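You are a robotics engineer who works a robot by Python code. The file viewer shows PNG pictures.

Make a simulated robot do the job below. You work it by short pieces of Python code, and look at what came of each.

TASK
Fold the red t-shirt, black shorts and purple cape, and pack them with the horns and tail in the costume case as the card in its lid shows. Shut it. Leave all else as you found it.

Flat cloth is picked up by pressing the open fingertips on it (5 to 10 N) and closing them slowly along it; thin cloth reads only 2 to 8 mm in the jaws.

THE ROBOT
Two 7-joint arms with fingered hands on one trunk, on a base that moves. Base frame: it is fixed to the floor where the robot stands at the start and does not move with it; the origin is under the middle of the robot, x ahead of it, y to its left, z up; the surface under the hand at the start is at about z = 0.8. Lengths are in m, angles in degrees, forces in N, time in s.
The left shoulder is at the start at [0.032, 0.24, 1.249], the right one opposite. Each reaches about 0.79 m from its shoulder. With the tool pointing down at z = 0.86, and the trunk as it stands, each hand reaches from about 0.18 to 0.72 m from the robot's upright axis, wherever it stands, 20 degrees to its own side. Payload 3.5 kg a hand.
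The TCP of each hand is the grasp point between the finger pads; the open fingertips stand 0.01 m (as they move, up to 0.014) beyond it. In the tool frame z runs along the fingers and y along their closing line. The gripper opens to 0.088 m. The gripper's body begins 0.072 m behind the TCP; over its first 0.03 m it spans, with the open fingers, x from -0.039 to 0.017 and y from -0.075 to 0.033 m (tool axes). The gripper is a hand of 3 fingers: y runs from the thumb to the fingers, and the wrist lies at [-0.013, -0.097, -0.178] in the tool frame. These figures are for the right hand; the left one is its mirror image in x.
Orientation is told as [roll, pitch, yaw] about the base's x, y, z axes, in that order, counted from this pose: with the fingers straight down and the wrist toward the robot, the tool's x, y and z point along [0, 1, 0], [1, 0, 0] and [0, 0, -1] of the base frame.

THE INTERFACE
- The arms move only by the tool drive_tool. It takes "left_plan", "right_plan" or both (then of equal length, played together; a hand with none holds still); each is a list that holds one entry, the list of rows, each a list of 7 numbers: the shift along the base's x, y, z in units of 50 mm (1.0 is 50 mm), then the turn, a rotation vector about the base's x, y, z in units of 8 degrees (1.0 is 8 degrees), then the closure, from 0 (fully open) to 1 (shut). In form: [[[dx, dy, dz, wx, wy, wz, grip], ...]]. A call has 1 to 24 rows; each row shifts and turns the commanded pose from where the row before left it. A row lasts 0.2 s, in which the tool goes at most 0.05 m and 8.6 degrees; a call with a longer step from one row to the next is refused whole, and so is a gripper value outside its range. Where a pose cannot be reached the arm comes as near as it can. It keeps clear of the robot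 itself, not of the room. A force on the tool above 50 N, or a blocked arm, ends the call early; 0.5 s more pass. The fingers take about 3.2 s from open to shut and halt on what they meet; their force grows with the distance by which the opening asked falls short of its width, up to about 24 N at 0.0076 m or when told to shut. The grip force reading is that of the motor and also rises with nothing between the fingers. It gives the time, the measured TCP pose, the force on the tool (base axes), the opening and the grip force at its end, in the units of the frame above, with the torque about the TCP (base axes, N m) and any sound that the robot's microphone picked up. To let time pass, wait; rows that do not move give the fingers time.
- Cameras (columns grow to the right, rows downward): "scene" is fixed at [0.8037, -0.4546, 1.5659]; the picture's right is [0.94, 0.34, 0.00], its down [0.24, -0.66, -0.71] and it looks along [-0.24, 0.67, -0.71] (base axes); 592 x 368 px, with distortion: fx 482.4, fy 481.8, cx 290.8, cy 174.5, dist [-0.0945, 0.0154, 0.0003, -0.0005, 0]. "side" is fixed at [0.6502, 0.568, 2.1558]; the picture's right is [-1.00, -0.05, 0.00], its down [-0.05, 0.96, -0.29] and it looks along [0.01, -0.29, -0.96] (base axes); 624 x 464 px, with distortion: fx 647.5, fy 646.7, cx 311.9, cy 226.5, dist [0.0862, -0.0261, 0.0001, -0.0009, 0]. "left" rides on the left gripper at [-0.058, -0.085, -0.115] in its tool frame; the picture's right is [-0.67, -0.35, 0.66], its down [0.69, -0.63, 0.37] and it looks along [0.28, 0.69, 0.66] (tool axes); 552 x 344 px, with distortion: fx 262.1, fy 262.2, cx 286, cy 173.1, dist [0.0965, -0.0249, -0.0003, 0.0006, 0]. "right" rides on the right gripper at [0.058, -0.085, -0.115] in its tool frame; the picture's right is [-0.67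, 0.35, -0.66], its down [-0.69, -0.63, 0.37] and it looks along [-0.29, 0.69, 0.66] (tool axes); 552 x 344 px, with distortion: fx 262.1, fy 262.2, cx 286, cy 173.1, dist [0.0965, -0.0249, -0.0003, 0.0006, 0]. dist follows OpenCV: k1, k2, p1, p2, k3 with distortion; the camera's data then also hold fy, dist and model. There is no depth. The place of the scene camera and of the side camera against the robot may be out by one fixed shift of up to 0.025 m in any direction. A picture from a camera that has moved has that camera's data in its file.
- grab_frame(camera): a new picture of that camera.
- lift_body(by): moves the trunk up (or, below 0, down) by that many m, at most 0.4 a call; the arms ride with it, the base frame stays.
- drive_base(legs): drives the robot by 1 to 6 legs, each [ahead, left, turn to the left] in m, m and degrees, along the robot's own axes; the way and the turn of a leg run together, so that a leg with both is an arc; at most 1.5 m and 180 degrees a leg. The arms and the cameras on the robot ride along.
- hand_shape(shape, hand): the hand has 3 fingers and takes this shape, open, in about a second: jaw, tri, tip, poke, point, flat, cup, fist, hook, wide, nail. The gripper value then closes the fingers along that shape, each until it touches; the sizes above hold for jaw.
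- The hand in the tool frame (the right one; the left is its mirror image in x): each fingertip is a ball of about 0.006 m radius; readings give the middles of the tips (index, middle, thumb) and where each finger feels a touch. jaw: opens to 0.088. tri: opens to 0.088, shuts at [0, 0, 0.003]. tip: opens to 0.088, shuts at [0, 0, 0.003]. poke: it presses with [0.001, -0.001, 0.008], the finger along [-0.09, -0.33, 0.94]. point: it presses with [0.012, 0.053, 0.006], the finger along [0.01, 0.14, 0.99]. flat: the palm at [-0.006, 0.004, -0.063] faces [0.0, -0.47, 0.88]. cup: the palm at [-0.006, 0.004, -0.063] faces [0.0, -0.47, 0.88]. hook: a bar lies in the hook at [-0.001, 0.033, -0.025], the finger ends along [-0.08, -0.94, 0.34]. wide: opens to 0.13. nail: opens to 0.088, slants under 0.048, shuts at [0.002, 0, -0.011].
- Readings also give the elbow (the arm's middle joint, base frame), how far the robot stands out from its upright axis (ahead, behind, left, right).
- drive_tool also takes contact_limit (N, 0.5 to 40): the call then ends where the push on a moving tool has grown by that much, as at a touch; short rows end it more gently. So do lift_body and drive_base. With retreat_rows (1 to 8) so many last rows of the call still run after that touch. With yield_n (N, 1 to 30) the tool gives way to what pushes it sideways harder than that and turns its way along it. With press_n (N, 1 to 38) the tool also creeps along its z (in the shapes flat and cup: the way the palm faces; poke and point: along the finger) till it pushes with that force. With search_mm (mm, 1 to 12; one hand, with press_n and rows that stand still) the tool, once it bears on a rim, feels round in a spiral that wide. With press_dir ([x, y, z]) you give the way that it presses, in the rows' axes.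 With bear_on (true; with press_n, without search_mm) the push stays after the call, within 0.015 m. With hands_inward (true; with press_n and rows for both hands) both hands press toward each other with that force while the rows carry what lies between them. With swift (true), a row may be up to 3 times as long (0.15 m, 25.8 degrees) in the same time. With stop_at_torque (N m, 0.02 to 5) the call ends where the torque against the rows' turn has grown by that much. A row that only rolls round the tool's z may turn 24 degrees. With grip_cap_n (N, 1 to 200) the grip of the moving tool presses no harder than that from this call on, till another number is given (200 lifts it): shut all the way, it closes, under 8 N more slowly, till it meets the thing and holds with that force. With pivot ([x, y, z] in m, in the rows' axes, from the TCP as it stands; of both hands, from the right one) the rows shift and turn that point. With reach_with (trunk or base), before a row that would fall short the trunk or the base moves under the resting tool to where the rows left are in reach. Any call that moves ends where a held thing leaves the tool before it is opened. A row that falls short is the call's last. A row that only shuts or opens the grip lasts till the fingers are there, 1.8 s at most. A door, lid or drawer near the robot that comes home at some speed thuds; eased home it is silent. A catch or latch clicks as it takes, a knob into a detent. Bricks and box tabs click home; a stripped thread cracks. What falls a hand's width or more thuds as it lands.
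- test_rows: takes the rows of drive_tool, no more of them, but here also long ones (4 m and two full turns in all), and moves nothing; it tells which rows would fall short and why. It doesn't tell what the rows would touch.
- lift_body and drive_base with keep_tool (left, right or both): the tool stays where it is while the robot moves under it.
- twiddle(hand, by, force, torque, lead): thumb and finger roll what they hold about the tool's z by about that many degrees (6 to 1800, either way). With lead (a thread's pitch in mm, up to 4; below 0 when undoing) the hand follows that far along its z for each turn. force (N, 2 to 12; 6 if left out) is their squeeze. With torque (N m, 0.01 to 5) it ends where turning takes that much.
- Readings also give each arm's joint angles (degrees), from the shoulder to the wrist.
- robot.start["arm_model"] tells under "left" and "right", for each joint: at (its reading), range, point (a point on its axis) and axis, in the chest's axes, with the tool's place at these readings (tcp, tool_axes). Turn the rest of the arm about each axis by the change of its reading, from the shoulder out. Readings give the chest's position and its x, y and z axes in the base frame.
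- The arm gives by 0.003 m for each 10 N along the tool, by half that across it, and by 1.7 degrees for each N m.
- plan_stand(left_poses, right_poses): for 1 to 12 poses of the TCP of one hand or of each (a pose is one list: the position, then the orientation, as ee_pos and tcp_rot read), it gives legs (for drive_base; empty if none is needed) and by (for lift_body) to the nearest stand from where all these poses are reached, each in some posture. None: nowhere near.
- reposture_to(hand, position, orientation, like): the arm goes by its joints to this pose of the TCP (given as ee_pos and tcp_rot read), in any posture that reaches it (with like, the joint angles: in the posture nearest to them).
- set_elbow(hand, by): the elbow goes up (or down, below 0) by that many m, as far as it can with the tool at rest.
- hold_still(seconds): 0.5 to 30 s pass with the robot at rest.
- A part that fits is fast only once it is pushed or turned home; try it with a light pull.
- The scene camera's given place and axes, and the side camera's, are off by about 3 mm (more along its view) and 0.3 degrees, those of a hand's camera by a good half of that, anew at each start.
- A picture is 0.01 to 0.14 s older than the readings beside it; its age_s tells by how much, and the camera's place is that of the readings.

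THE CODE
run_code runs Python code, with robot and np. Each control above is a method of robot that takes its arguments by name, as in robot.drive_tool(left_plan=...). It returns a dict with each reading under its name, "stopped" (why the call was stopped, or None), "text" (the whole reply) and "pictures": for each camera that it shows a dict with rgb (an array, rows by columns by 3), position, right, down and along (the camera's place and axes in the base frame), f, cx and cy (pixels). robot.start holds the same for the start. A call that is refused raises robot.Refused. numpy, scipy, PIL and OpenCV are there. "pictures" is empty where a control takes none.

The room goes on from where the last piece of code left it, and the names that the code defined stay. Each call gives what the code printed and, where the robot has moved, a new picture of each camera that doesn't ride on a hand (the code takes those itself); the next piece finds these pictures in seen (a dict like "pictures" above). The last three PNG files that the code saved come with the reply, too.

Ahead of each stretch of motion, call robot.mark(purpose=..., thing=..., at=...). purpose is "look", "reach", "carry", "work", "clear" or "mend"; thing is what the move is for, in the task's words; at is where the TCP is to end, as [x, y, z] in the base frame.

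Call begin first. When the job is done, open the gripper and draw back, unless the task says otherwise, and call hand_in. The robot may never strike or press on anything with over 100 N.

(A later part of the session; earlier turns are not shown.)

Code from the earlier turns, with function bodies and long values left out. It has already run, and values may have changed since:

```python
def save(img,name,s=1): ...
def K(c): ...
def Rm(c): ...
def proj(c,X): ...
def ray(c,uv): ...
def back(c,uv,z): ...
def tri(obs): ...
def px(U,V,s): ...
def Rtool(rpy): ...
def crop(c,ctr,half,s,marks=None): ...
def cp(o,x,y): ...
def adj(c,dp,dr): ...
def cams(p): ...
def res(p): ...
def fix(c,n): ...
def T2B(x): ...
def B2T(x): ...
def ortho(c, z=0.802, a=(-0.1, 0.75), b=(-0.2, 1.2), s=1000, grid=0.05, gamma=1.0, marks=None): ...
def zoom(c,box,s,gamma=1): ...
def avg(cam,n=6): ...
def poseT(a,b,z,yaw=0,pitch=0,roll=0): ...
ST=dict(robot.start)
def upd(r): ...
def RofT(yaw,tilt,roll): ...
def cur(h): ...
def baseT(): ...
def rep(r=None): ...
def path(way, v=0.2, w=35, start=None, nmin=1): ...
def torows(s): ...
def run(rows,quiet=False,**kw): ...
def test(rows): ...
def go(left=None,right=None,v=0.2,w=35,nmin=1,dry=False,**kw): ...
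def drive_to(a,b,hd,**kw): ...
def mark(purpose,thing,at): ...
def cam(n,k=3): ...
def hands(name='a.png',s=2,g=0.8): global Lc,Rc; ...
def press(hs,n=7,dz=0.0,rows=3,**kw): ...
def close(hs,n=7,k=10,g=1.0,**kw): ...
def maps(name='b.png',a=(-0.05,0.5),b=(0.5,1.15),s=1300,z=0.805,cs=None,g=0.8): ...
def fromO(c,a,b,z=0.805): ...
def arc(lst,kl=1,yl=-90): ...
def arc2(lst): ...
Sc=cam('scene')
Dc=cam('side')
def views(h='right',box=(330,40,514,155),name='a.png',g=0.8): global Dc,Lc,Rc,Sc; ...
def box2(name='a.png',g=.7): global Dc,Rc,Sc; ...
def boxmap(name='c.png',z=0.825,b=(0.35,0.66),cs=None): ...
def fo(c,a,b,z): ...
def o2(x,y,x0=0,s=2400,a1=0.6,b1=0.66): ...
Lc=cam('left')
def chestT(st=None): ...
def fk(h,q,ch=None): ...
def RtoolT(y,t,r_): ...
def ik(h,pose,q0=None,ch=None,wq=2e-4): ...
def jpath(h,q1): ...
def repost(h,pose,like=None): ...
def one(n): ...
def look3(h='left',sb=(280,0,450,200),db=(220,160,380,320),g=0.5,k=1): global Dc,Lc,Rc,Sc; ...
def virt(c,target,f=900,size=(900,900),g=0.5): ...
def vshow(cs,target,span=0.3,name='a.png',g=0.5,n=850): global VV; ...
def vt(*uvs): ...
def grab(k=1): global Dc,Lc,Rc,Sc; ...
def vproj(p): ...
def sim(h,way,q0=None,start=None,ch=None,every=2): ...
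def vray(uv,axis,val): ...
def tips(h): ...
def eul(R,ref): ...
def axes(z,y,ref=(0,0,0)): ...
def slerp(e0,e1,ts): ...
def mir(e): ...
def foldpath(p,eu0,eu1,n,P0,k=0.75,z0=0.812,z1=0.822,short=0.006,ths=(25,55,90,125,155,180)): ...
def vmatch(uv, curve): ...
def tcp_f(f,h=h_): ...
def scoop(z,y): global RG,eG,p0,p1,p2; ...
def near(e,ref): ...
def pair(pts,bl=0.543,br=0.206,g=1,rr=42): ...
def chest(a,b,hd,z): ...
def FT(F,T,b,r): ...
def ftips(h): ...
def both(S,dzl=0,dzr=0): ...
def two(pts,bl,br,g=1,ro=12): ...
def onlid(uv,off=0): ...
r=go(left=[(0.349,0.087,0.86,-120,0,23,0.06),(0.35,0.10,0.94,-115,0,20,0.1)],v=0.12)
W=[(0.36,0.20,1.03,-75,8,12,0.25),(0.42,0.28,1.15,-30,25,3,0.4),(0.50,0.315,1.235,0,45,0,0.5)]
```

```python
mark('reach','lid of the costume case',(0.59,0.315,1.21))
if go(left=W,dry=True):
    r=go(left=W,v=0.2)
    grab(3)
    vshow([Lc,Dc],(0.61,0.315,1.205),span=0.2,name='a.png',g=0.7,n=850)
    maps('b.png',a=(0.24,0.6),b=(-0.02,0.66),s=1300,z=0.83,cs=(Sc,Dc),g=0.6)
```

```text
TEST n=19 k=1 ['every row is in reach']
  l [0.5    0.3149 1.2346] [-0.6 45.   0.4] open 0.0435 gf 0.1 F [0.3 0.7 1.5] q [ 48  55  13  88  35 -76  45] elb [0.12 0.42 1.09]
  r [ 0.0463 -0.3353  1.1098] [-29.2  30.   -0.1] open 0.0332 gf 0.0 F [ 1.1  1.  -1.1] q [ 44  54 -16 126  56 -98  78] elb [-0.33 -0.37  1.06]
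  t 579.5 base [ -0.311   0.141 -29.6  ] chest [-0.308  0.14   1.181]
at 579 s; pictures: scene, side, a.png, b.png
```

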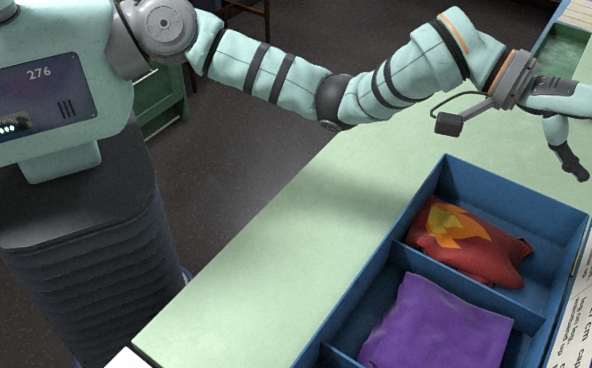

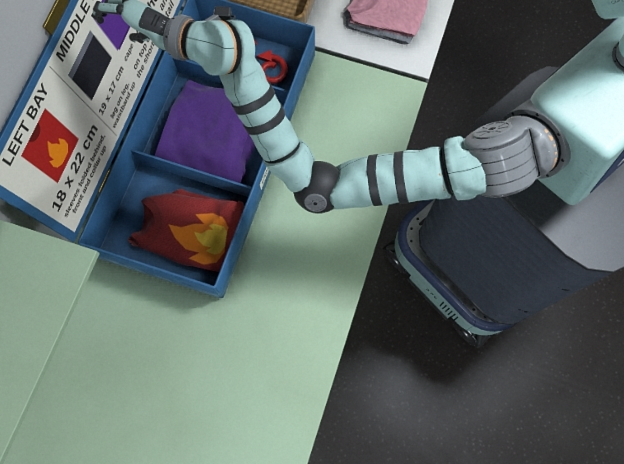

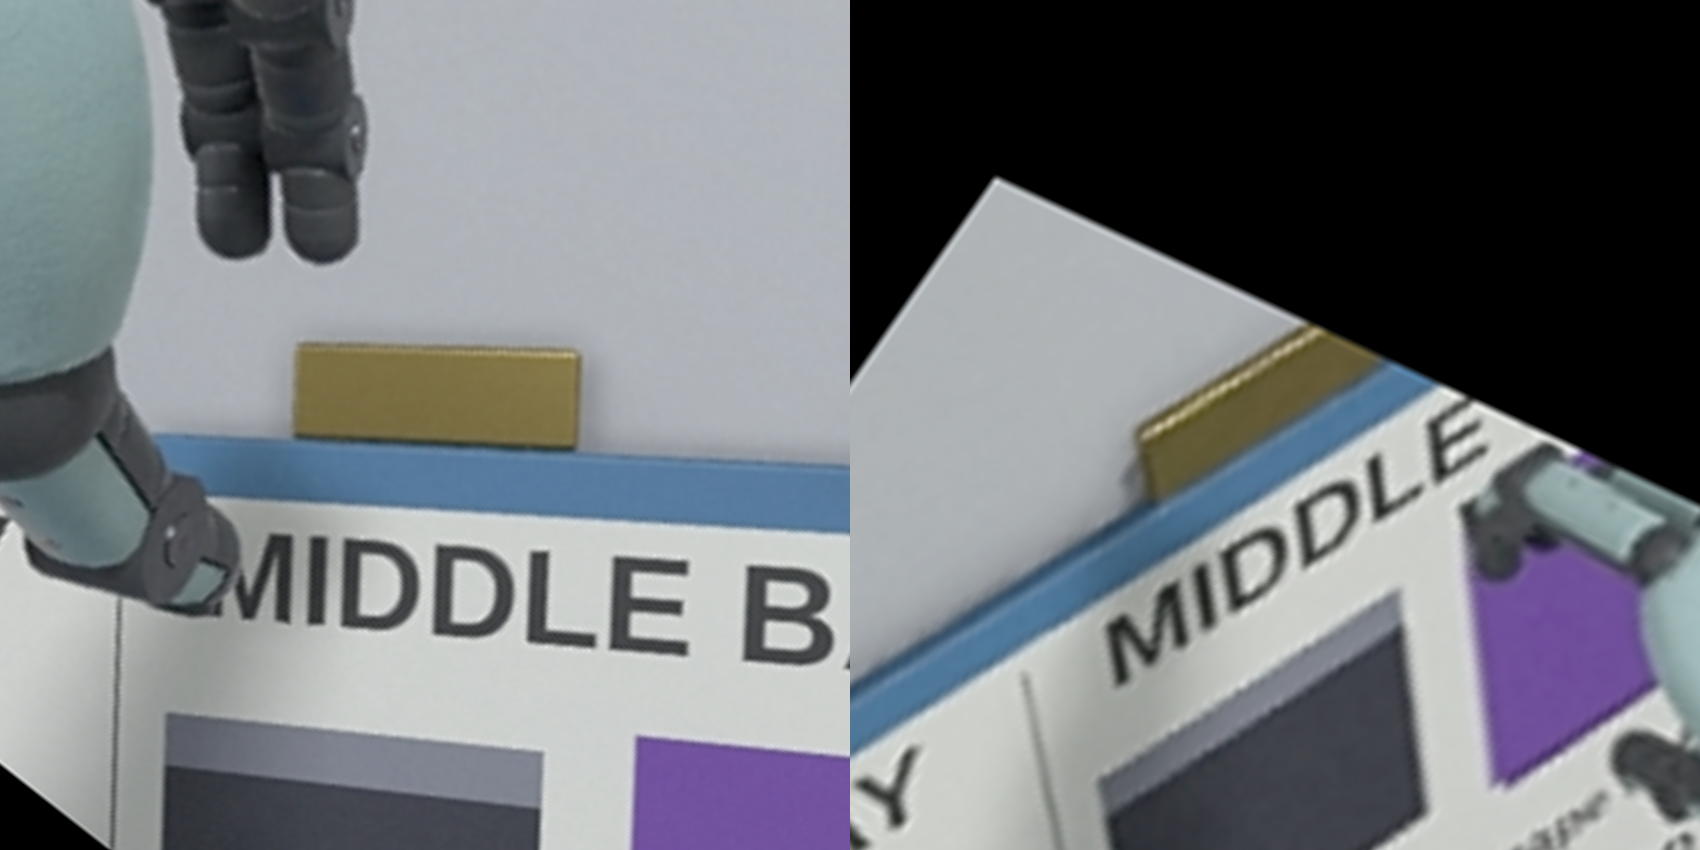

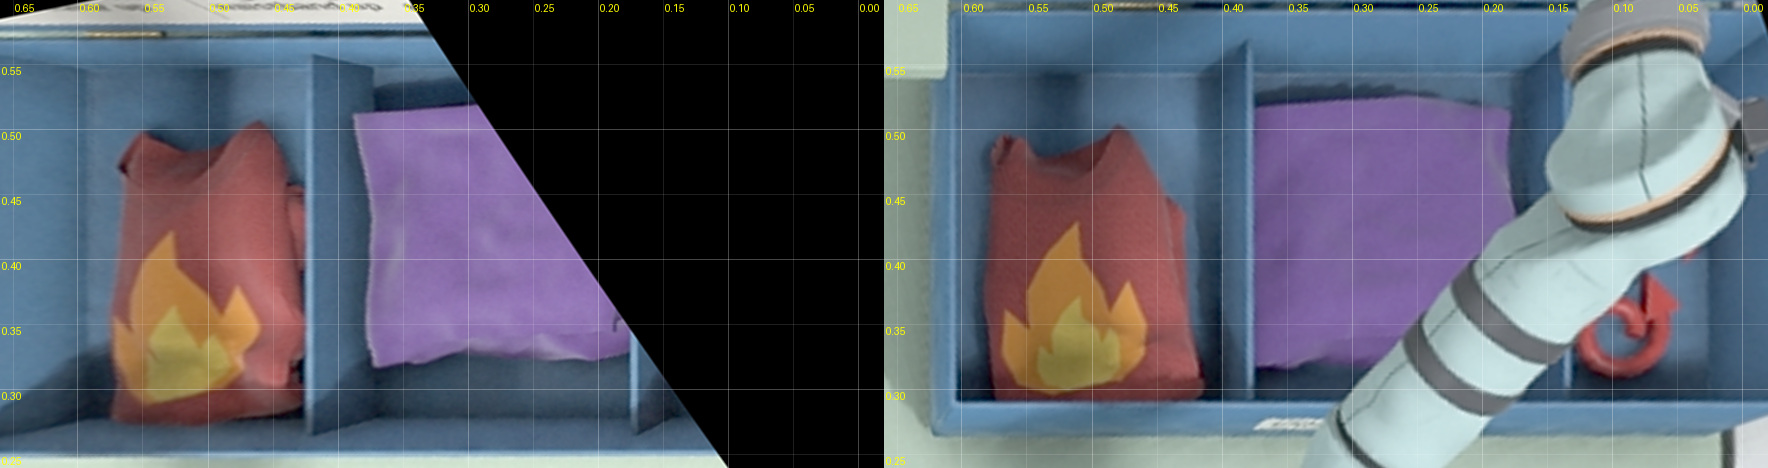

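```python
vt((298,347),(1141,438));vt((294,437),(1156,503));vt((166,713),(1099,777));vt((543,752),(1398,592));vt((636,737),(1459,507))
for uv in ((298,344),(580,351),(294,437),(577,449),(700,456)): print(uv,onlid(uv),onlid(uv,0.002))
print(vray((1136,432),2,1.221),vray((1144,440),2,1.221))
print(ST['left_fingertips'])
vshow([Dc,Sc],(0.6,0.64,1.0),span=0.45,name='a.png',g=0.7,n=850)
```

```text
[0.6166 0.349  1.2212] [[np.float64(-2.8), np.float64(2.0)], [np.float64(1.4), np.float64(-3.4)]]
[0.6124 0.3486 1.1999] [[np.float64(-0.8), np.float64(0.6)], [np.float64(0.3), np.float64(-1.0)]]
[0.5982 0.3787 1.1312] [[np.float64(0.2), np.float64(-0.2)], [np.float64(-0.0), np.float64(0.3)]]
[0.5978 0.2852 1.1305] [[np.float64(-4.3), np.float64(3.5)], [np.float64(1.7), np.float64(-4.9)]]
[0.6038 0.2621 1.1358] [[np.float64(5.8), np.float64(-4.3)], [np.float64(-2.7), np.float64(6.2)]]
(298, 344) [0.6128 0.347  1.223 ] [0.6148 0.3476 1.2227]
(580, 351) [0.6129 0.2795 1.2232] [0.6148 0.2796 1.2229]
(294, 437) [0.6091 0.3472 1.2008] [0.611  0.3479 1.2004]
(577, 449) [0.6092 0.2792 1.2011] [0.6111 0.2794 1.2007]
(700, 456) [0.6091 0.2519 1.2008] [0.611  0.2519 1.2004]
[0.6182 0.3495 1.221 ] [0.6152 0.3496 1.221 ]
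[[-0.0049, 0.0277, 0.0031], [0.0089, 0.0273, 0.0035], [0.0004, -0.0291, 0.0031]]
at 579 s; pictures: a.png
```

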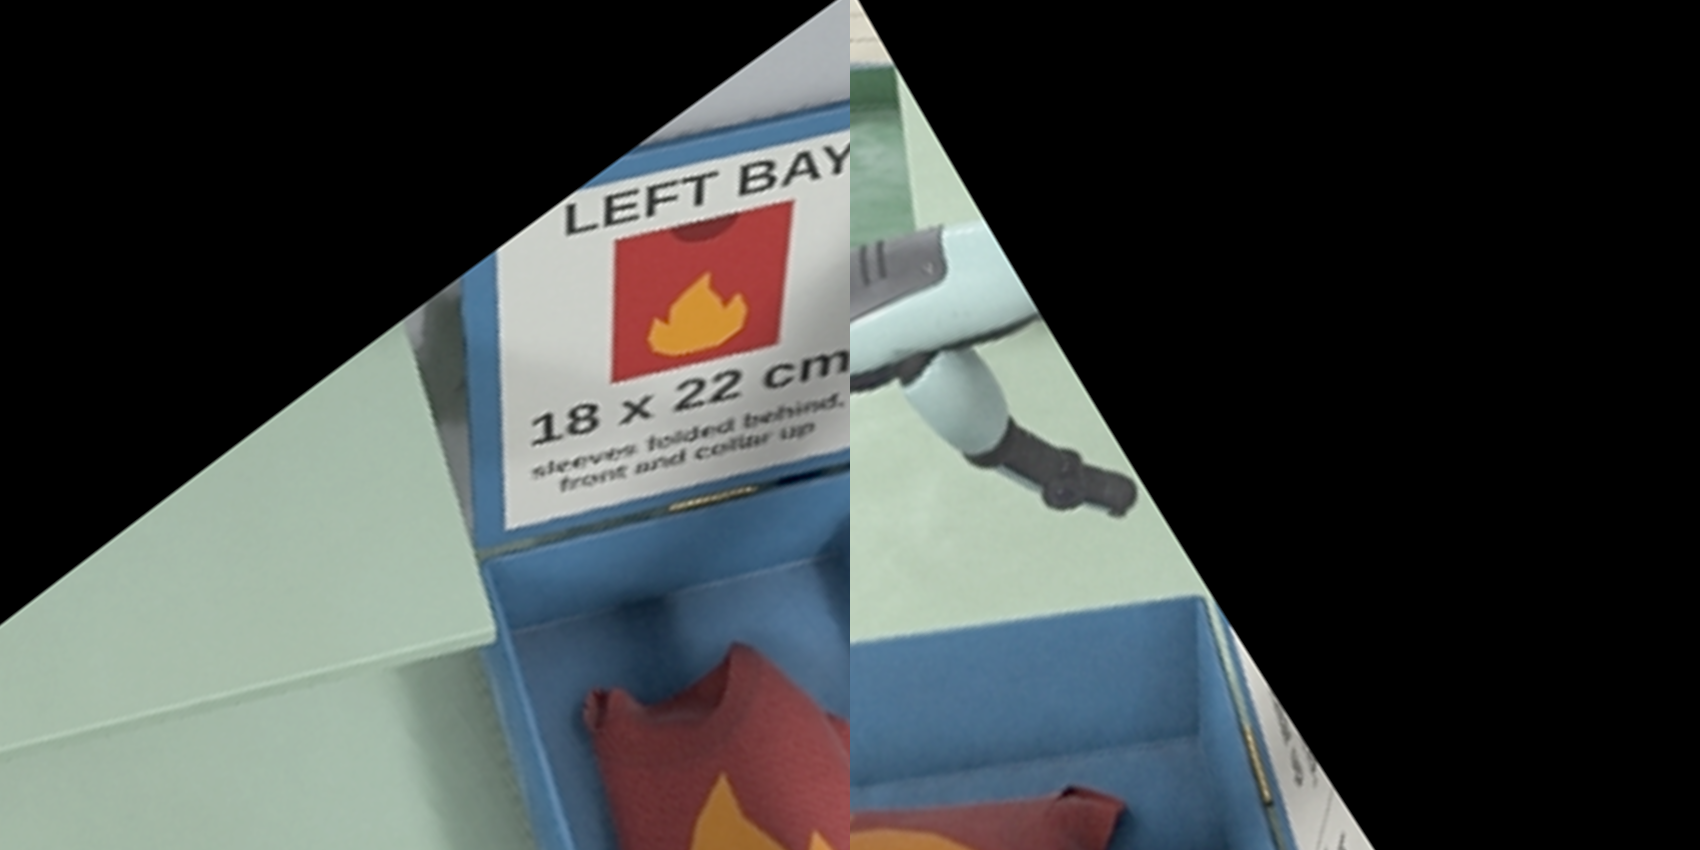

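```python
print(vray((405,320),2,1.1205),vray((495,632),2,1.1205),vray((430,400),2,1.1205))
vt((712,498),(1256,765))
vt((484,563),(1203,597))
vshow([Dc],(0.61,0.65,1.12),span=0.12,name='a.png',g=0.7,n=850)
print([vproj(np.array([a,0.652,1.1205])) for a in (0.6,0.61,0.62,0.63,0.64)])
```

```text
[0.5962 0.651  1.1205] [0.427  0.6529 1.1205] [0.5504 0.6507 1.1205]
[0.558  0.4841 0.9121] [[np.float64(0.9), np.float64(1.9)], [np.float64(2.1), np.float64(-1.3)]]
[0.5552 0.6179 0.9076] [[np.float64(0.0), np.float64(0.1)], [np.float64(0.1), np.float64(-0.0)]]
[[array([428., 485.])], [array([411., 426.])], [array([395., 367.])], [array([378., 309.])], [array([362., 251.])]]
at 579 s; pictures: a.png
```

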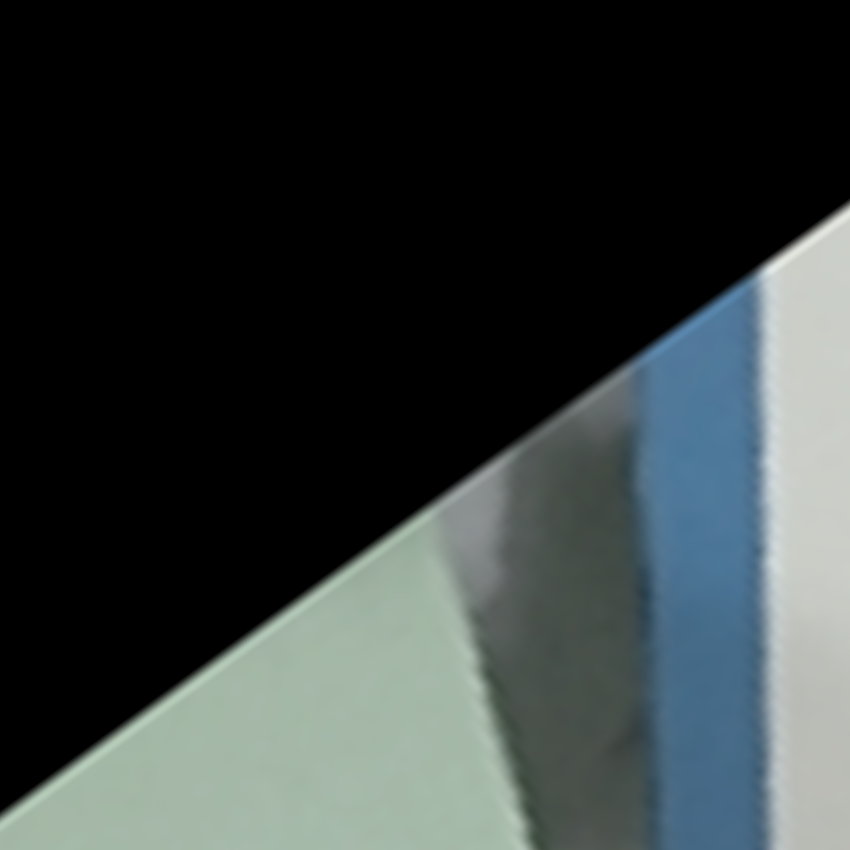

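```python
HG=np.array([0.558,0.912]);BT=0.3115
def fpose(F,t,g):
    o=0.006+0.044*(1-g);tr=np.radians(t);y=np.array([np.cos(tr),np.sin(tr)]);z=np.array([np.sin(tr),-np.cos(tr)])
    p=np.array(F)-o*y-0.0032*z;return (p[0],BT,p[1],0,t,0,g)
r=go(left=[fpose((0.57,1.245),47,0.68),fpose((0.603,1.238),48,0.72)],v=0.1,quiet=True)
r=go(left=[fpose((0.6175,1.234),48,0.72)],v=0.02,contact_limit=5)
print(ftips('left'),ST.get('left_touch'))
grab(2)
vshow([Lc,Dc],(0.61,0.315,1.22),span=0.12,name='a.png',g=0.7,n=850)
```

```text
STOPPED: stopped in row 5 (left hand): the force on the tool changed by as much as was asked; the commanded pose now lies on the row's line, as far along as the tool got
  left_touch [None, [0.0086, 0.0327, -0.001], None]
  l [0.6009 0.3109 1.224 ] [ 0.3 48.3  0. ] open 0.0232 gf 0.0 F [-3.   2.2  2. ] q [ 64  54   2  53  23 -46  33] elb [0.15 0.38 1.14]
  r [ 0.0454 -0.3352  1.1102] [-29.2  30.1   0. ] open 0.0332 gf 0.1 F [ 0.7  1.  -1.3] q [ 44  54 -16 126  56 -98  78] elb [-0.33 -0.37  1.06]
  t 583.0 base [ -0.311   0.141 -29.5  ] chest [-0.309  0.14   1.181]
[[0.6156 0.3053 1.235 ]
 [0.614  0.3188 1.2345]
 [0.5906 0.31   1.2076]] [None, [0.0086, 0.0327, -0.001], None]
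at 583 s; pictures: scene, side, a.png
```

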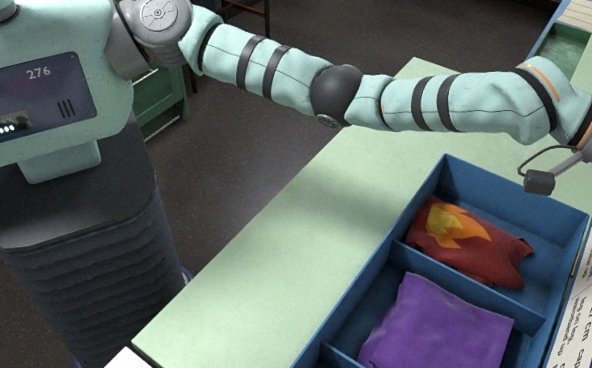

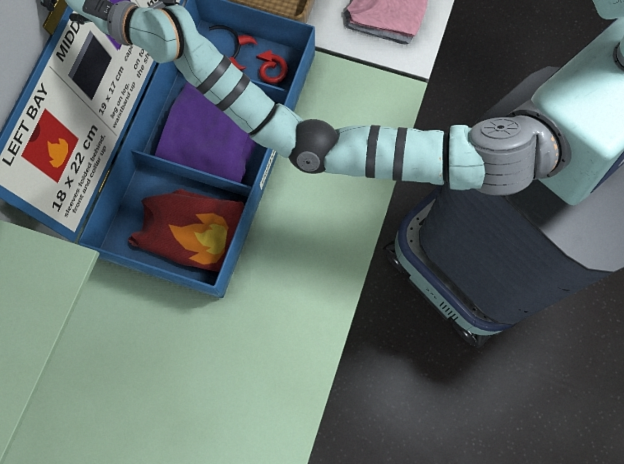

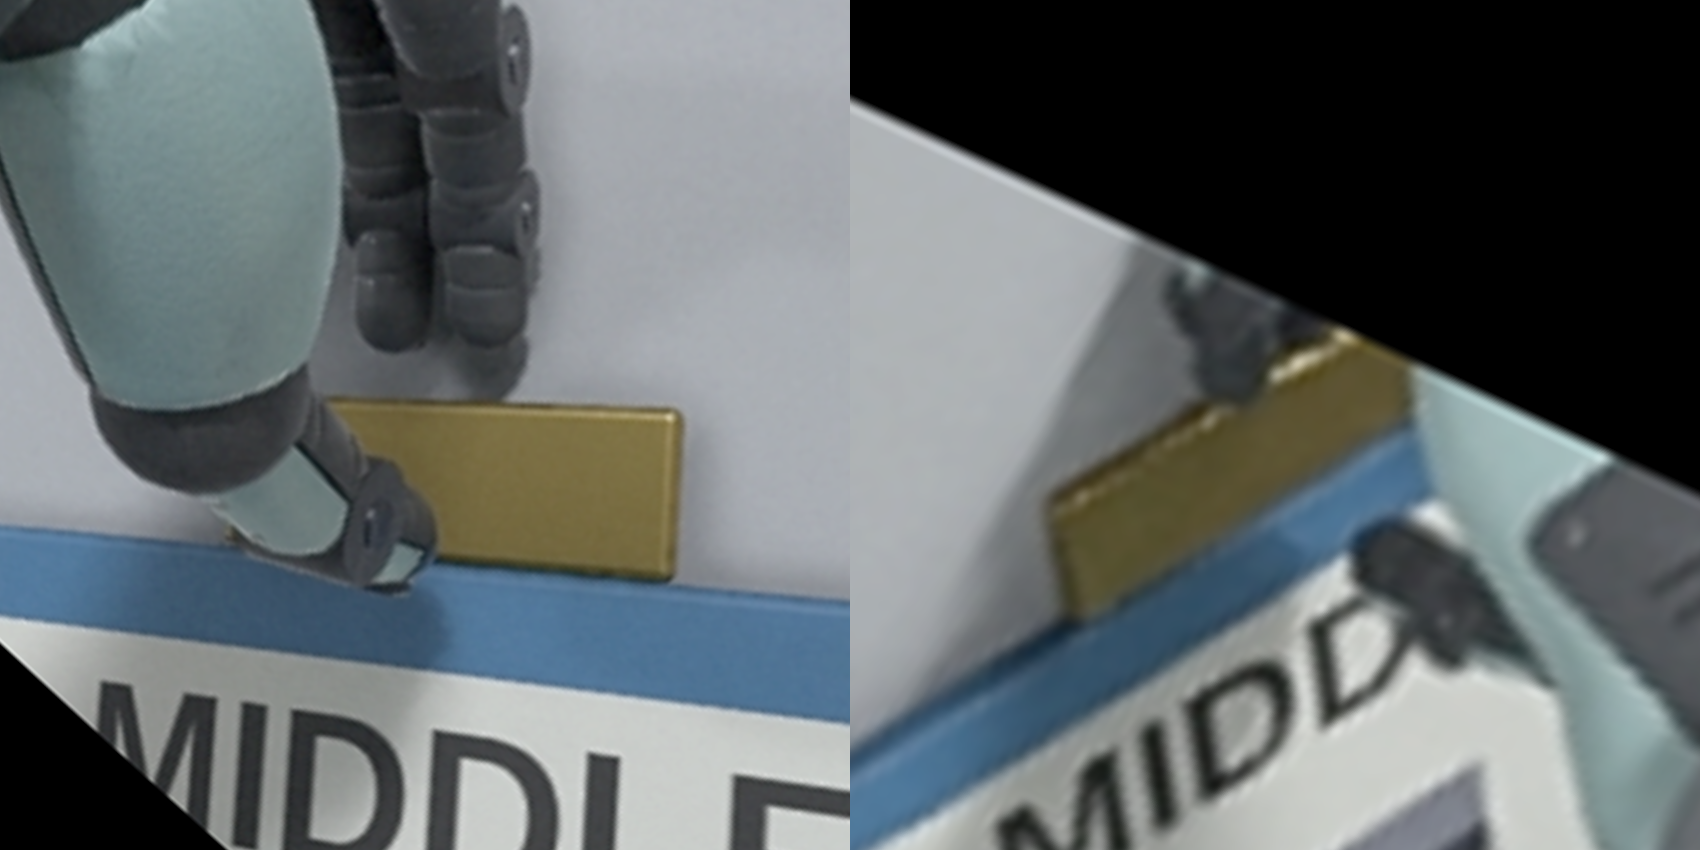

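```python
def dirB(a,z): 
    v=T2B([a,0,z])-T2B([0,0,0]);return [float(x) for x in v]
r=go(left=[fpose((0.6150,1.2285),57,0.72)],v=0.02,nmin=4,quiet=True)
r=press(['left'],7,0.0015,rows=3,press_dir=[0,0,-1])
print(ftips('left'),ST['left_fingertips'])
grab(2)
vshow([Lc,Dc],(0.61,0.315,1.22),span=0.12,name='a.png',g=0.7,n=850)
```

```text
left_touch [[-0.0051, 0.0172, 0.007], [0.0086, 0.0171, 0.0072], None]
  l [0.602  0.3112 1.2117] [-0.5 56.7  0. ] open 0.0259 gf 0.1 F [1.4 0.2 7. ] q [ 58  52   4  57  12 -34  38] elb [0.14 0.38 1.11]
  r [ 0.0456 -0.3355  1.11  ] [-29.2  30.    0. ] open 0.0332 gf 0.1 F [ 0.4  1.4 -1.4] q [ 44  54 -16 126  56 -98  78] elb [-0.33 -0.37  1.06]
  t 585.4 base [ -0.311   0.141 -29.5  ] chest [-0.309  0.14   1.181]
[[0.6154 0.3064 1.2268]
 [0.6155 0.3201 1.2263]
 [0.5942 0.3104 1.194 ]] [[-0.0046, 0.02, 0.0029], [0.0091, 0.0196, 0.0032], [-0.0008, -0.0191, 0.0032]]
at 585 s; pictures: scene, side, a.png
```

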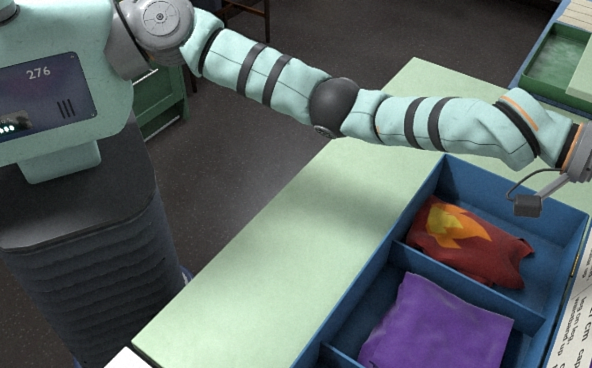

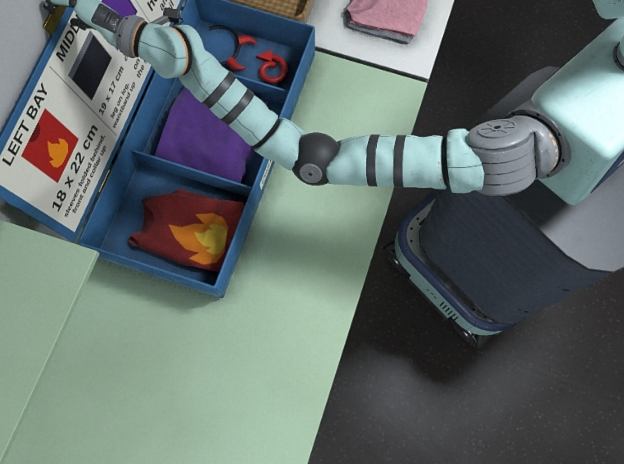

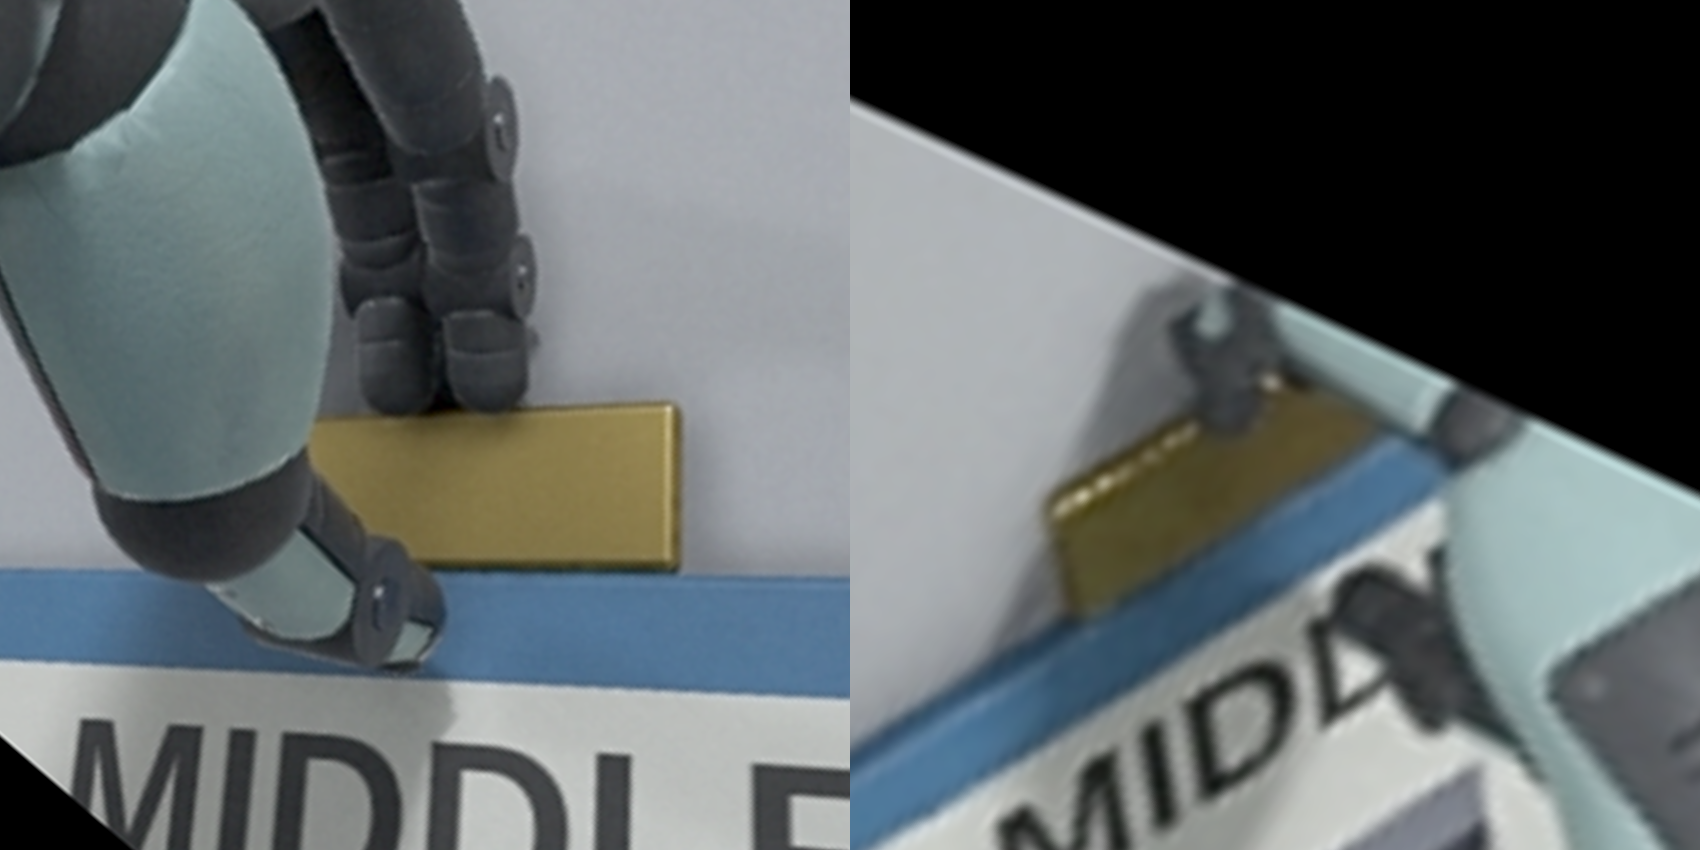

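```python
def pol(r_,th,off=0):
    t=np.radians(th);return HG+r_*np.array([-np.cos(t),np.sin(t)])+off*np.array([np.sin(t),np.cos(t)])
mark('work','lid of the costume case',(0.252,0.3115,0.912))
W=[fpose(pol(0.3188,98.5),53,0.72),fpose(pol(0.3188,96),47,0.72),fpose(pol(0.3188,93.5),42,0.72)]
r=go(left=W,nmin=9,press_n=7,press_dir=dirB(-0.12,-0.99))
print(ftips('left'),ST['left_fingertips'])
grab(2)
vshow([Lc,Dc],(0.58,0.315,1.22),span=0.16,name='a.png',g=0.7,n=850)
```

```text
left_touch [[-0.0033, 0.0184, 0.0106], [0.0093, 0.0191, 0.0104], None]
  l [0.5615 0.3109 1.2212] [ 0.  42.4  0.1] open 0.0243 gf 0.1 F [2.6 0.1 9.6] q [ 59  54   7  67  31 -64  37] elb [0.14 0.39 1.12]
  r [ 0.0451 -0.3359  1.1099] [-29.3  30.1  -0. ] open 0.0332 gf 0.1 F [ 0.8  1.2 -1.4] q [ 44  54 -16 126  56 -98  78] elb [-0.33 -0.37  1.06]
  t 587.6 base [ -0.311   0.141 -29.5  ] chest [-0.309  0.139  1.181]
[[0.5761 0.3062 1.2309]
 [0.5788 0.3198 1.2311]
 [0.5495 0.3101 1.206 ]] [[-0.0047, 0.0173, 0.0027], [0.0088, 0.0195, 0.0044], [-0.0008, -0.0191, 0.0032]]
at 588 s; pictures: scene, side, a.png
```

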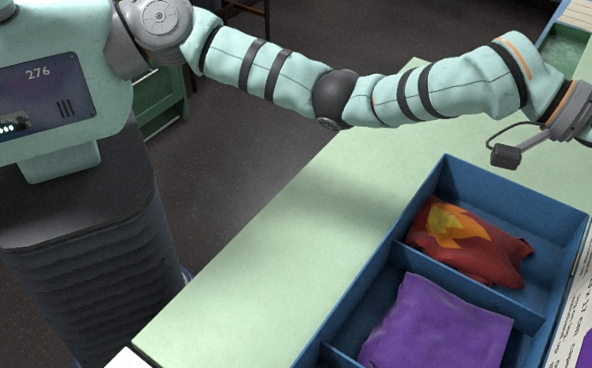

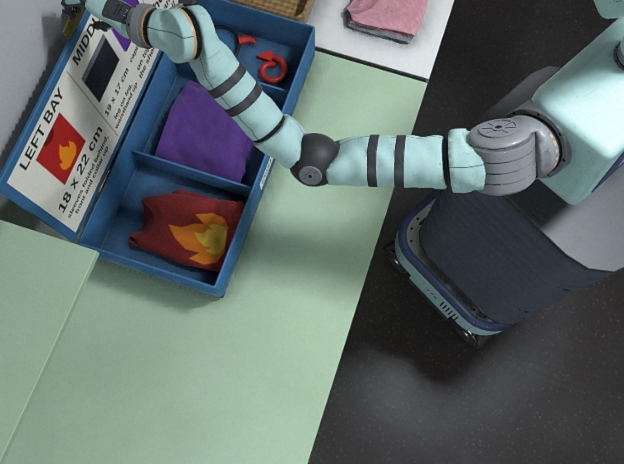

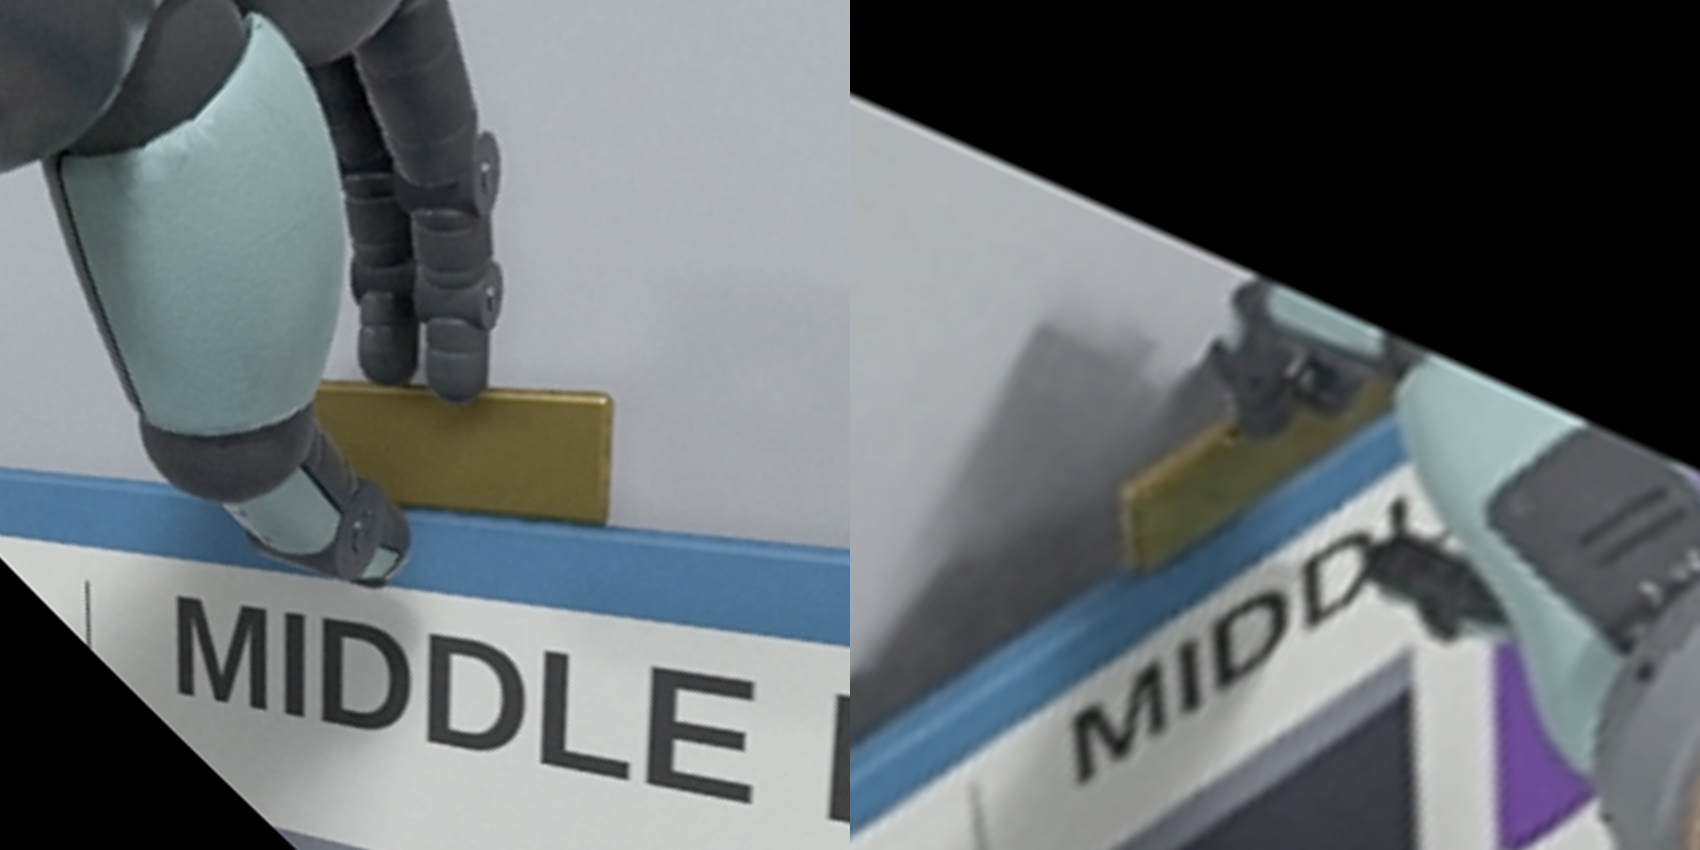

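```python
W=[fpose(pol(0.3185,91.5),33,0.72),fpose(pol(0.3185,88.5),26,0.72),fpose(pol(0.3185,85),22,0.72)]
if go(left=W,dry=True):
    r=go(left=W,nmin=8,press_n=6,press_dir=dirB(0.0,-1.0))
    print(ftips('left'),ST['left_fingertips'])
    grab(2)
    vshow([Lc,Dc],(0.54,0.315,1.22),span=0.16,name='a.png',g=0.7,n=850)
```

```text
TEST n=4 k=1 ['every row is in reach']
  l [0.5133 0.3124 1.2174] [ 0.4 21.8 -0.1] open 0.0232 gf 0.0 F [0.8 1.8 3.3] q [ 66  53  11  67  47 -98  42] elb [0.15 0.37 1.15]
  r [ 0.0461 -0.3354  1.11  ] [-29.2  30.    0. ] open 0.0332 gf 0.0 F [ 0.7  1.  -1.7] q [ 44  54 -16 126  56 -98  78] elb [-0.33 -0.37  1.06]
  t 589.7 base [ -0.311   0.141 -29.6  ] chest [-0.308  0.14   1.181]
[[0.5329 0.3076 1.2216]
 [0.5309 0.3224 1.2214]
 [0.4967 0.3115 1.2073]] [[-0.005, 0.0197, 0.0034], [0.0098, 0.0179, 0.0028], [-0.0008, -0.0191, 0.0032]]
at 590 s; pictures: scene, side, a.png
```

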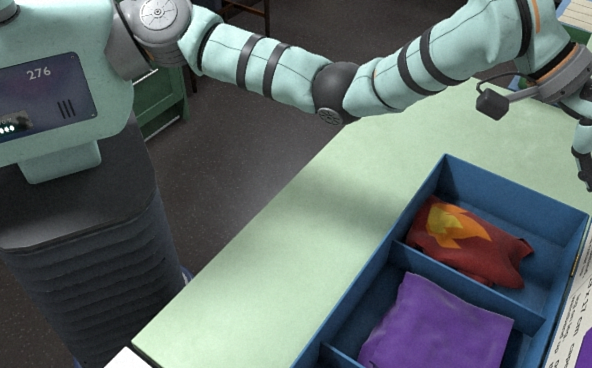

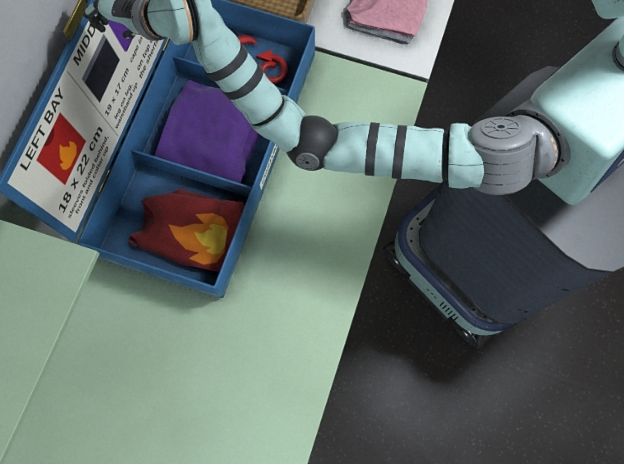

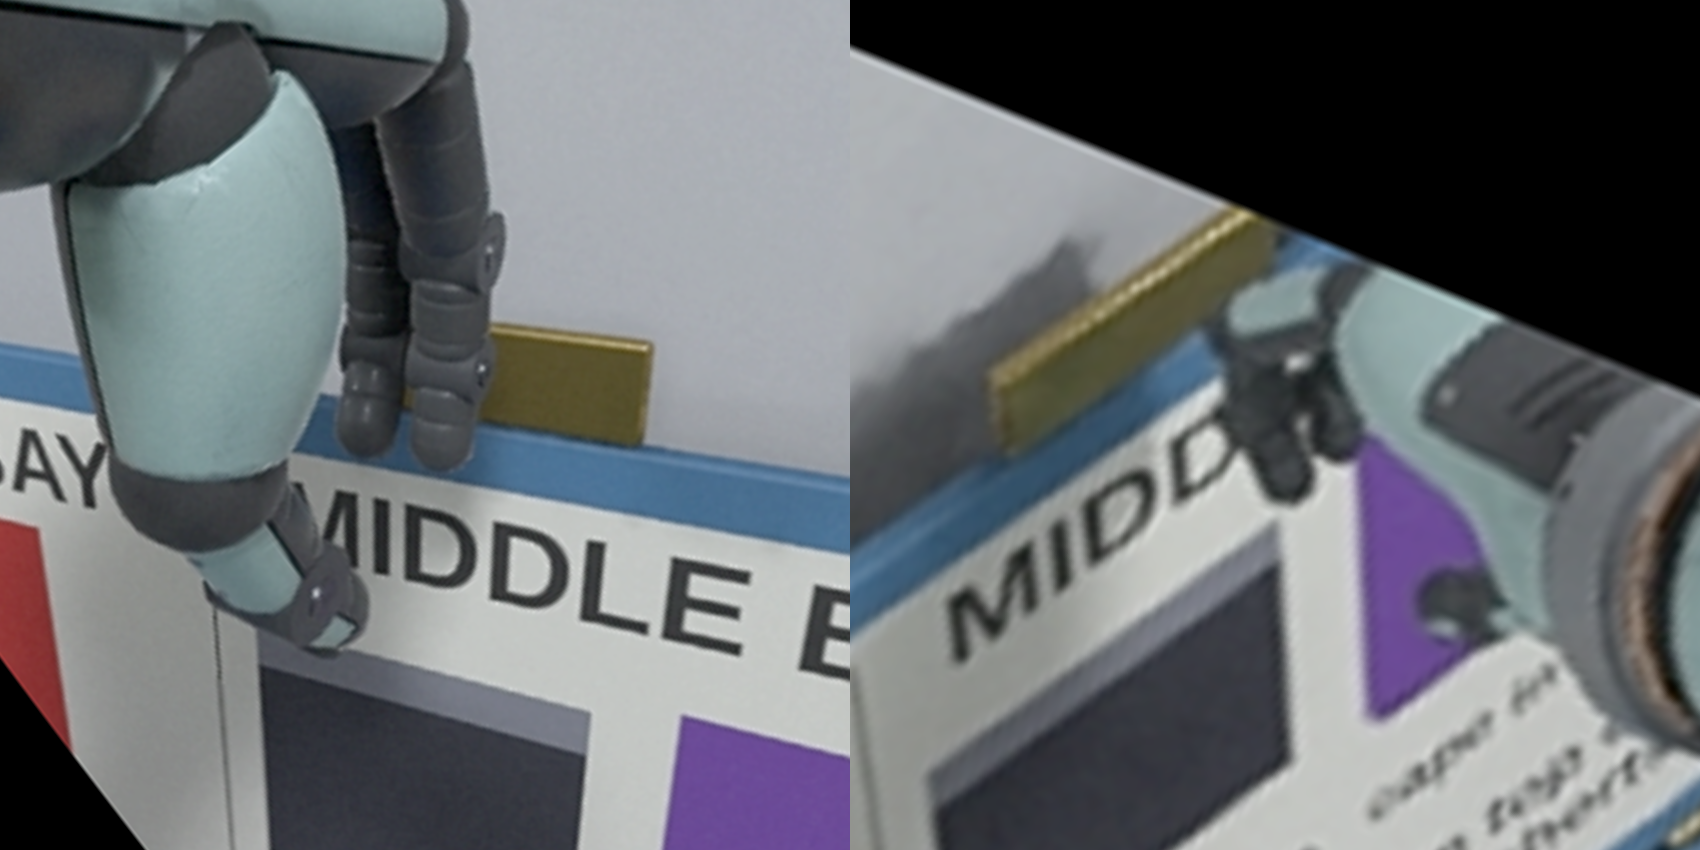

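```python
a1=vt((259,640),(928,775));a2=vt((591,713),(1278,520));a3=vt((681,716),(1358,440))
for a_ in (a1,a2,a3):
    d=a_[[0,2]]-HG;print(np.linalg.norm(d),np.degrees(np.arctan2(d[1],-d[0])))
print(vray((653,343),1,0.2795),vray((993,380),2,1.2265),vray((989,372),2,1.2265))
```

```text
[0.5725 0.3781 1.1299] [[np.float64(1.0), np.float64(-1.2)], [np.float64(0.5), np.float64(2.0)]]
[0.5721 0.2851 1.1336] [[np.float64(-3.2), np.float64(3.3)], [np.float64(-0.1), np.float64(-5.5)]]
[0.5712 0.2638 1.1412] [[np.float64(-1.1), np.float64(1.0)], [np.float64(0.1), np.float64(-1.7)]]
0.2183473007619004 93.81370394384211
0.22202004137544654 93.62996019724056
0.2295786134692265 93.29674132244796
[0.5759 0.2795 1.2293] [0.5798 0.3504 1.2265] [0.5818 0.3497 1.2265]
at 590 s; pictures: none, as the robot has not moved
```

```python
def lp(th,t,g=0.885,r_=0.3032):
    p=pol(r_,th)-0.003*np.array([np.sin(np.radians(t)),-np.cos(np.radians(t))]);return (p[0],BT,p[1],0,t,0,g)
W=[(0.53,BT,1.238,0,24,0,0.68),(0.555,BT,1.244,0,27,0,0.66),(0.577,BT,1.238,0,29,0,0.66),lp(94,28,0.68)]
ARC=[lp(th,np.interp(th,[0,15,30,45,60,75,94],[70,62,52,42,32,28,28])) for th in (90,82.5,75,67.5,60,52.5,45,37.5,30,22.5,15,10,6)]
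sim('left',W+ARC+[lp(0,70)],every=3)
go(left=W+ARC+[lp(0,70)],dry=True)
```

```text
[ 0.53  0.31  1.23  0.03 23.37 -0.01] [ 70.  54.   9.  62.  45. -93.  39.] 0.0001 0.0 [0.16 0.37 1.17]
[ 0.53  0.31  1.22  0.   28.    0.  ] [ 65.  54.   9.  65.  42. -85.  38.] 0.0002 0.0 [0.15 0.38 1.14]
[ 0.42  0.31  1.19  0.   30.98  0.  ] [  42.   48.   21.  105.   49. -107.   54.] 0.0001 0.0 [0.11 0.41 1.05]
[ 0.33  0.31  1.11  0.   44.65  0.  ] [ 14.  37.  24. 134.  30. -91.  56.] 0.0001 0.0 [0.   0.45 0.95]
[ 0.27  0.31  1.01  0.   59.64  0.  ] [-12.  19.  13. 135. -23. -44.  61.] 0.0001 0.1 [-0.16  0.45  0.9 ]
[ 0.25  0.31  0.91  0.   70.    0.  ] [-18.  17.   3. 115. -93. -38. 126.] 0.0001 0.1 [-0.2   0.46  0.91]
TEST n=16 k=1 ['every row is in reach']
at 590 s; pictures: scene, side
```

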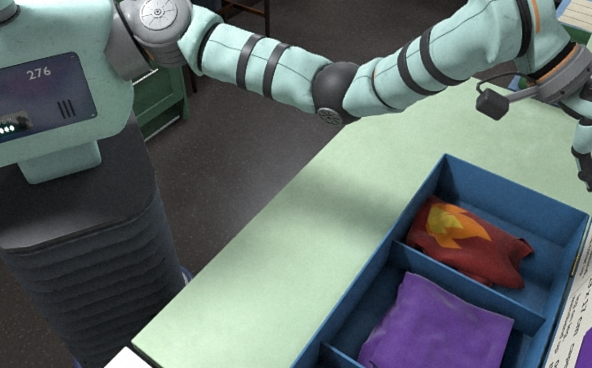

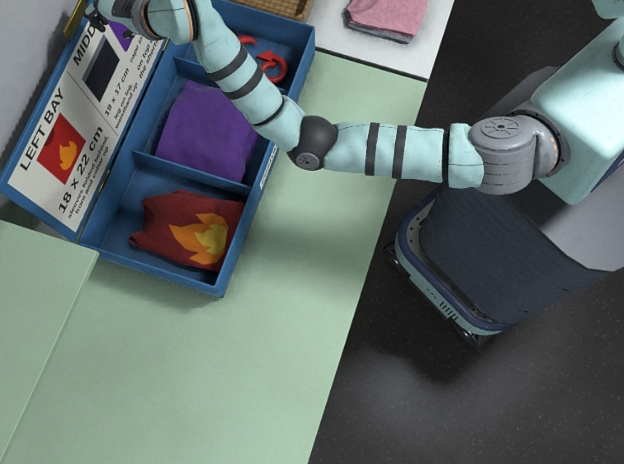

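```python
mark('reach','lid of the costume case',W[-1][:3])
r=go(left=W,v=0.06,quiet=True)
r=go(left=[lp(94,28,0.885)],nmin=4,grip_cap_n=8)
print(ftips('left'))
grab(2)
vshow([Lc,Dc],(0.58,0.315,1.215),span=0.14,name='a.png',g=0.7,n=850)
```

```text
left_touch [[-0.0043, 0.0045, 0.0], [0.0088, 0.0037, -0.0003], [-0.0008, -0.0034, 0.0045]]
  l [0.5776 0.3112 1.2167] [ 0.1 27.9 -0.3] open 0.0092 gf 2.9 F [2.5 0.3 3. ] q [ 75  54   4  45  38 -72  29] elb [0.16 0.36 1.19]
  r [ 0.0462 -0.3354  1.1099] [-29.2  30.    0. ] open 0.0332 gf 0.0 F [ 0.7  1.  -1.6] q [ 44  54 -16 126  56 -98  78] elb [-0.33 -0.37  1.06]
  t 594.0 base [ -0.311   0.141 -29.6  ] chest [-0.307  0.139  1.181]
[[0.5857 0.306  1.2176]
 [0.5859 0.32   1.2195]
 [0.5705 0.3103 1.2119]]
at 594 s; pictures: scene, side, a.png
```

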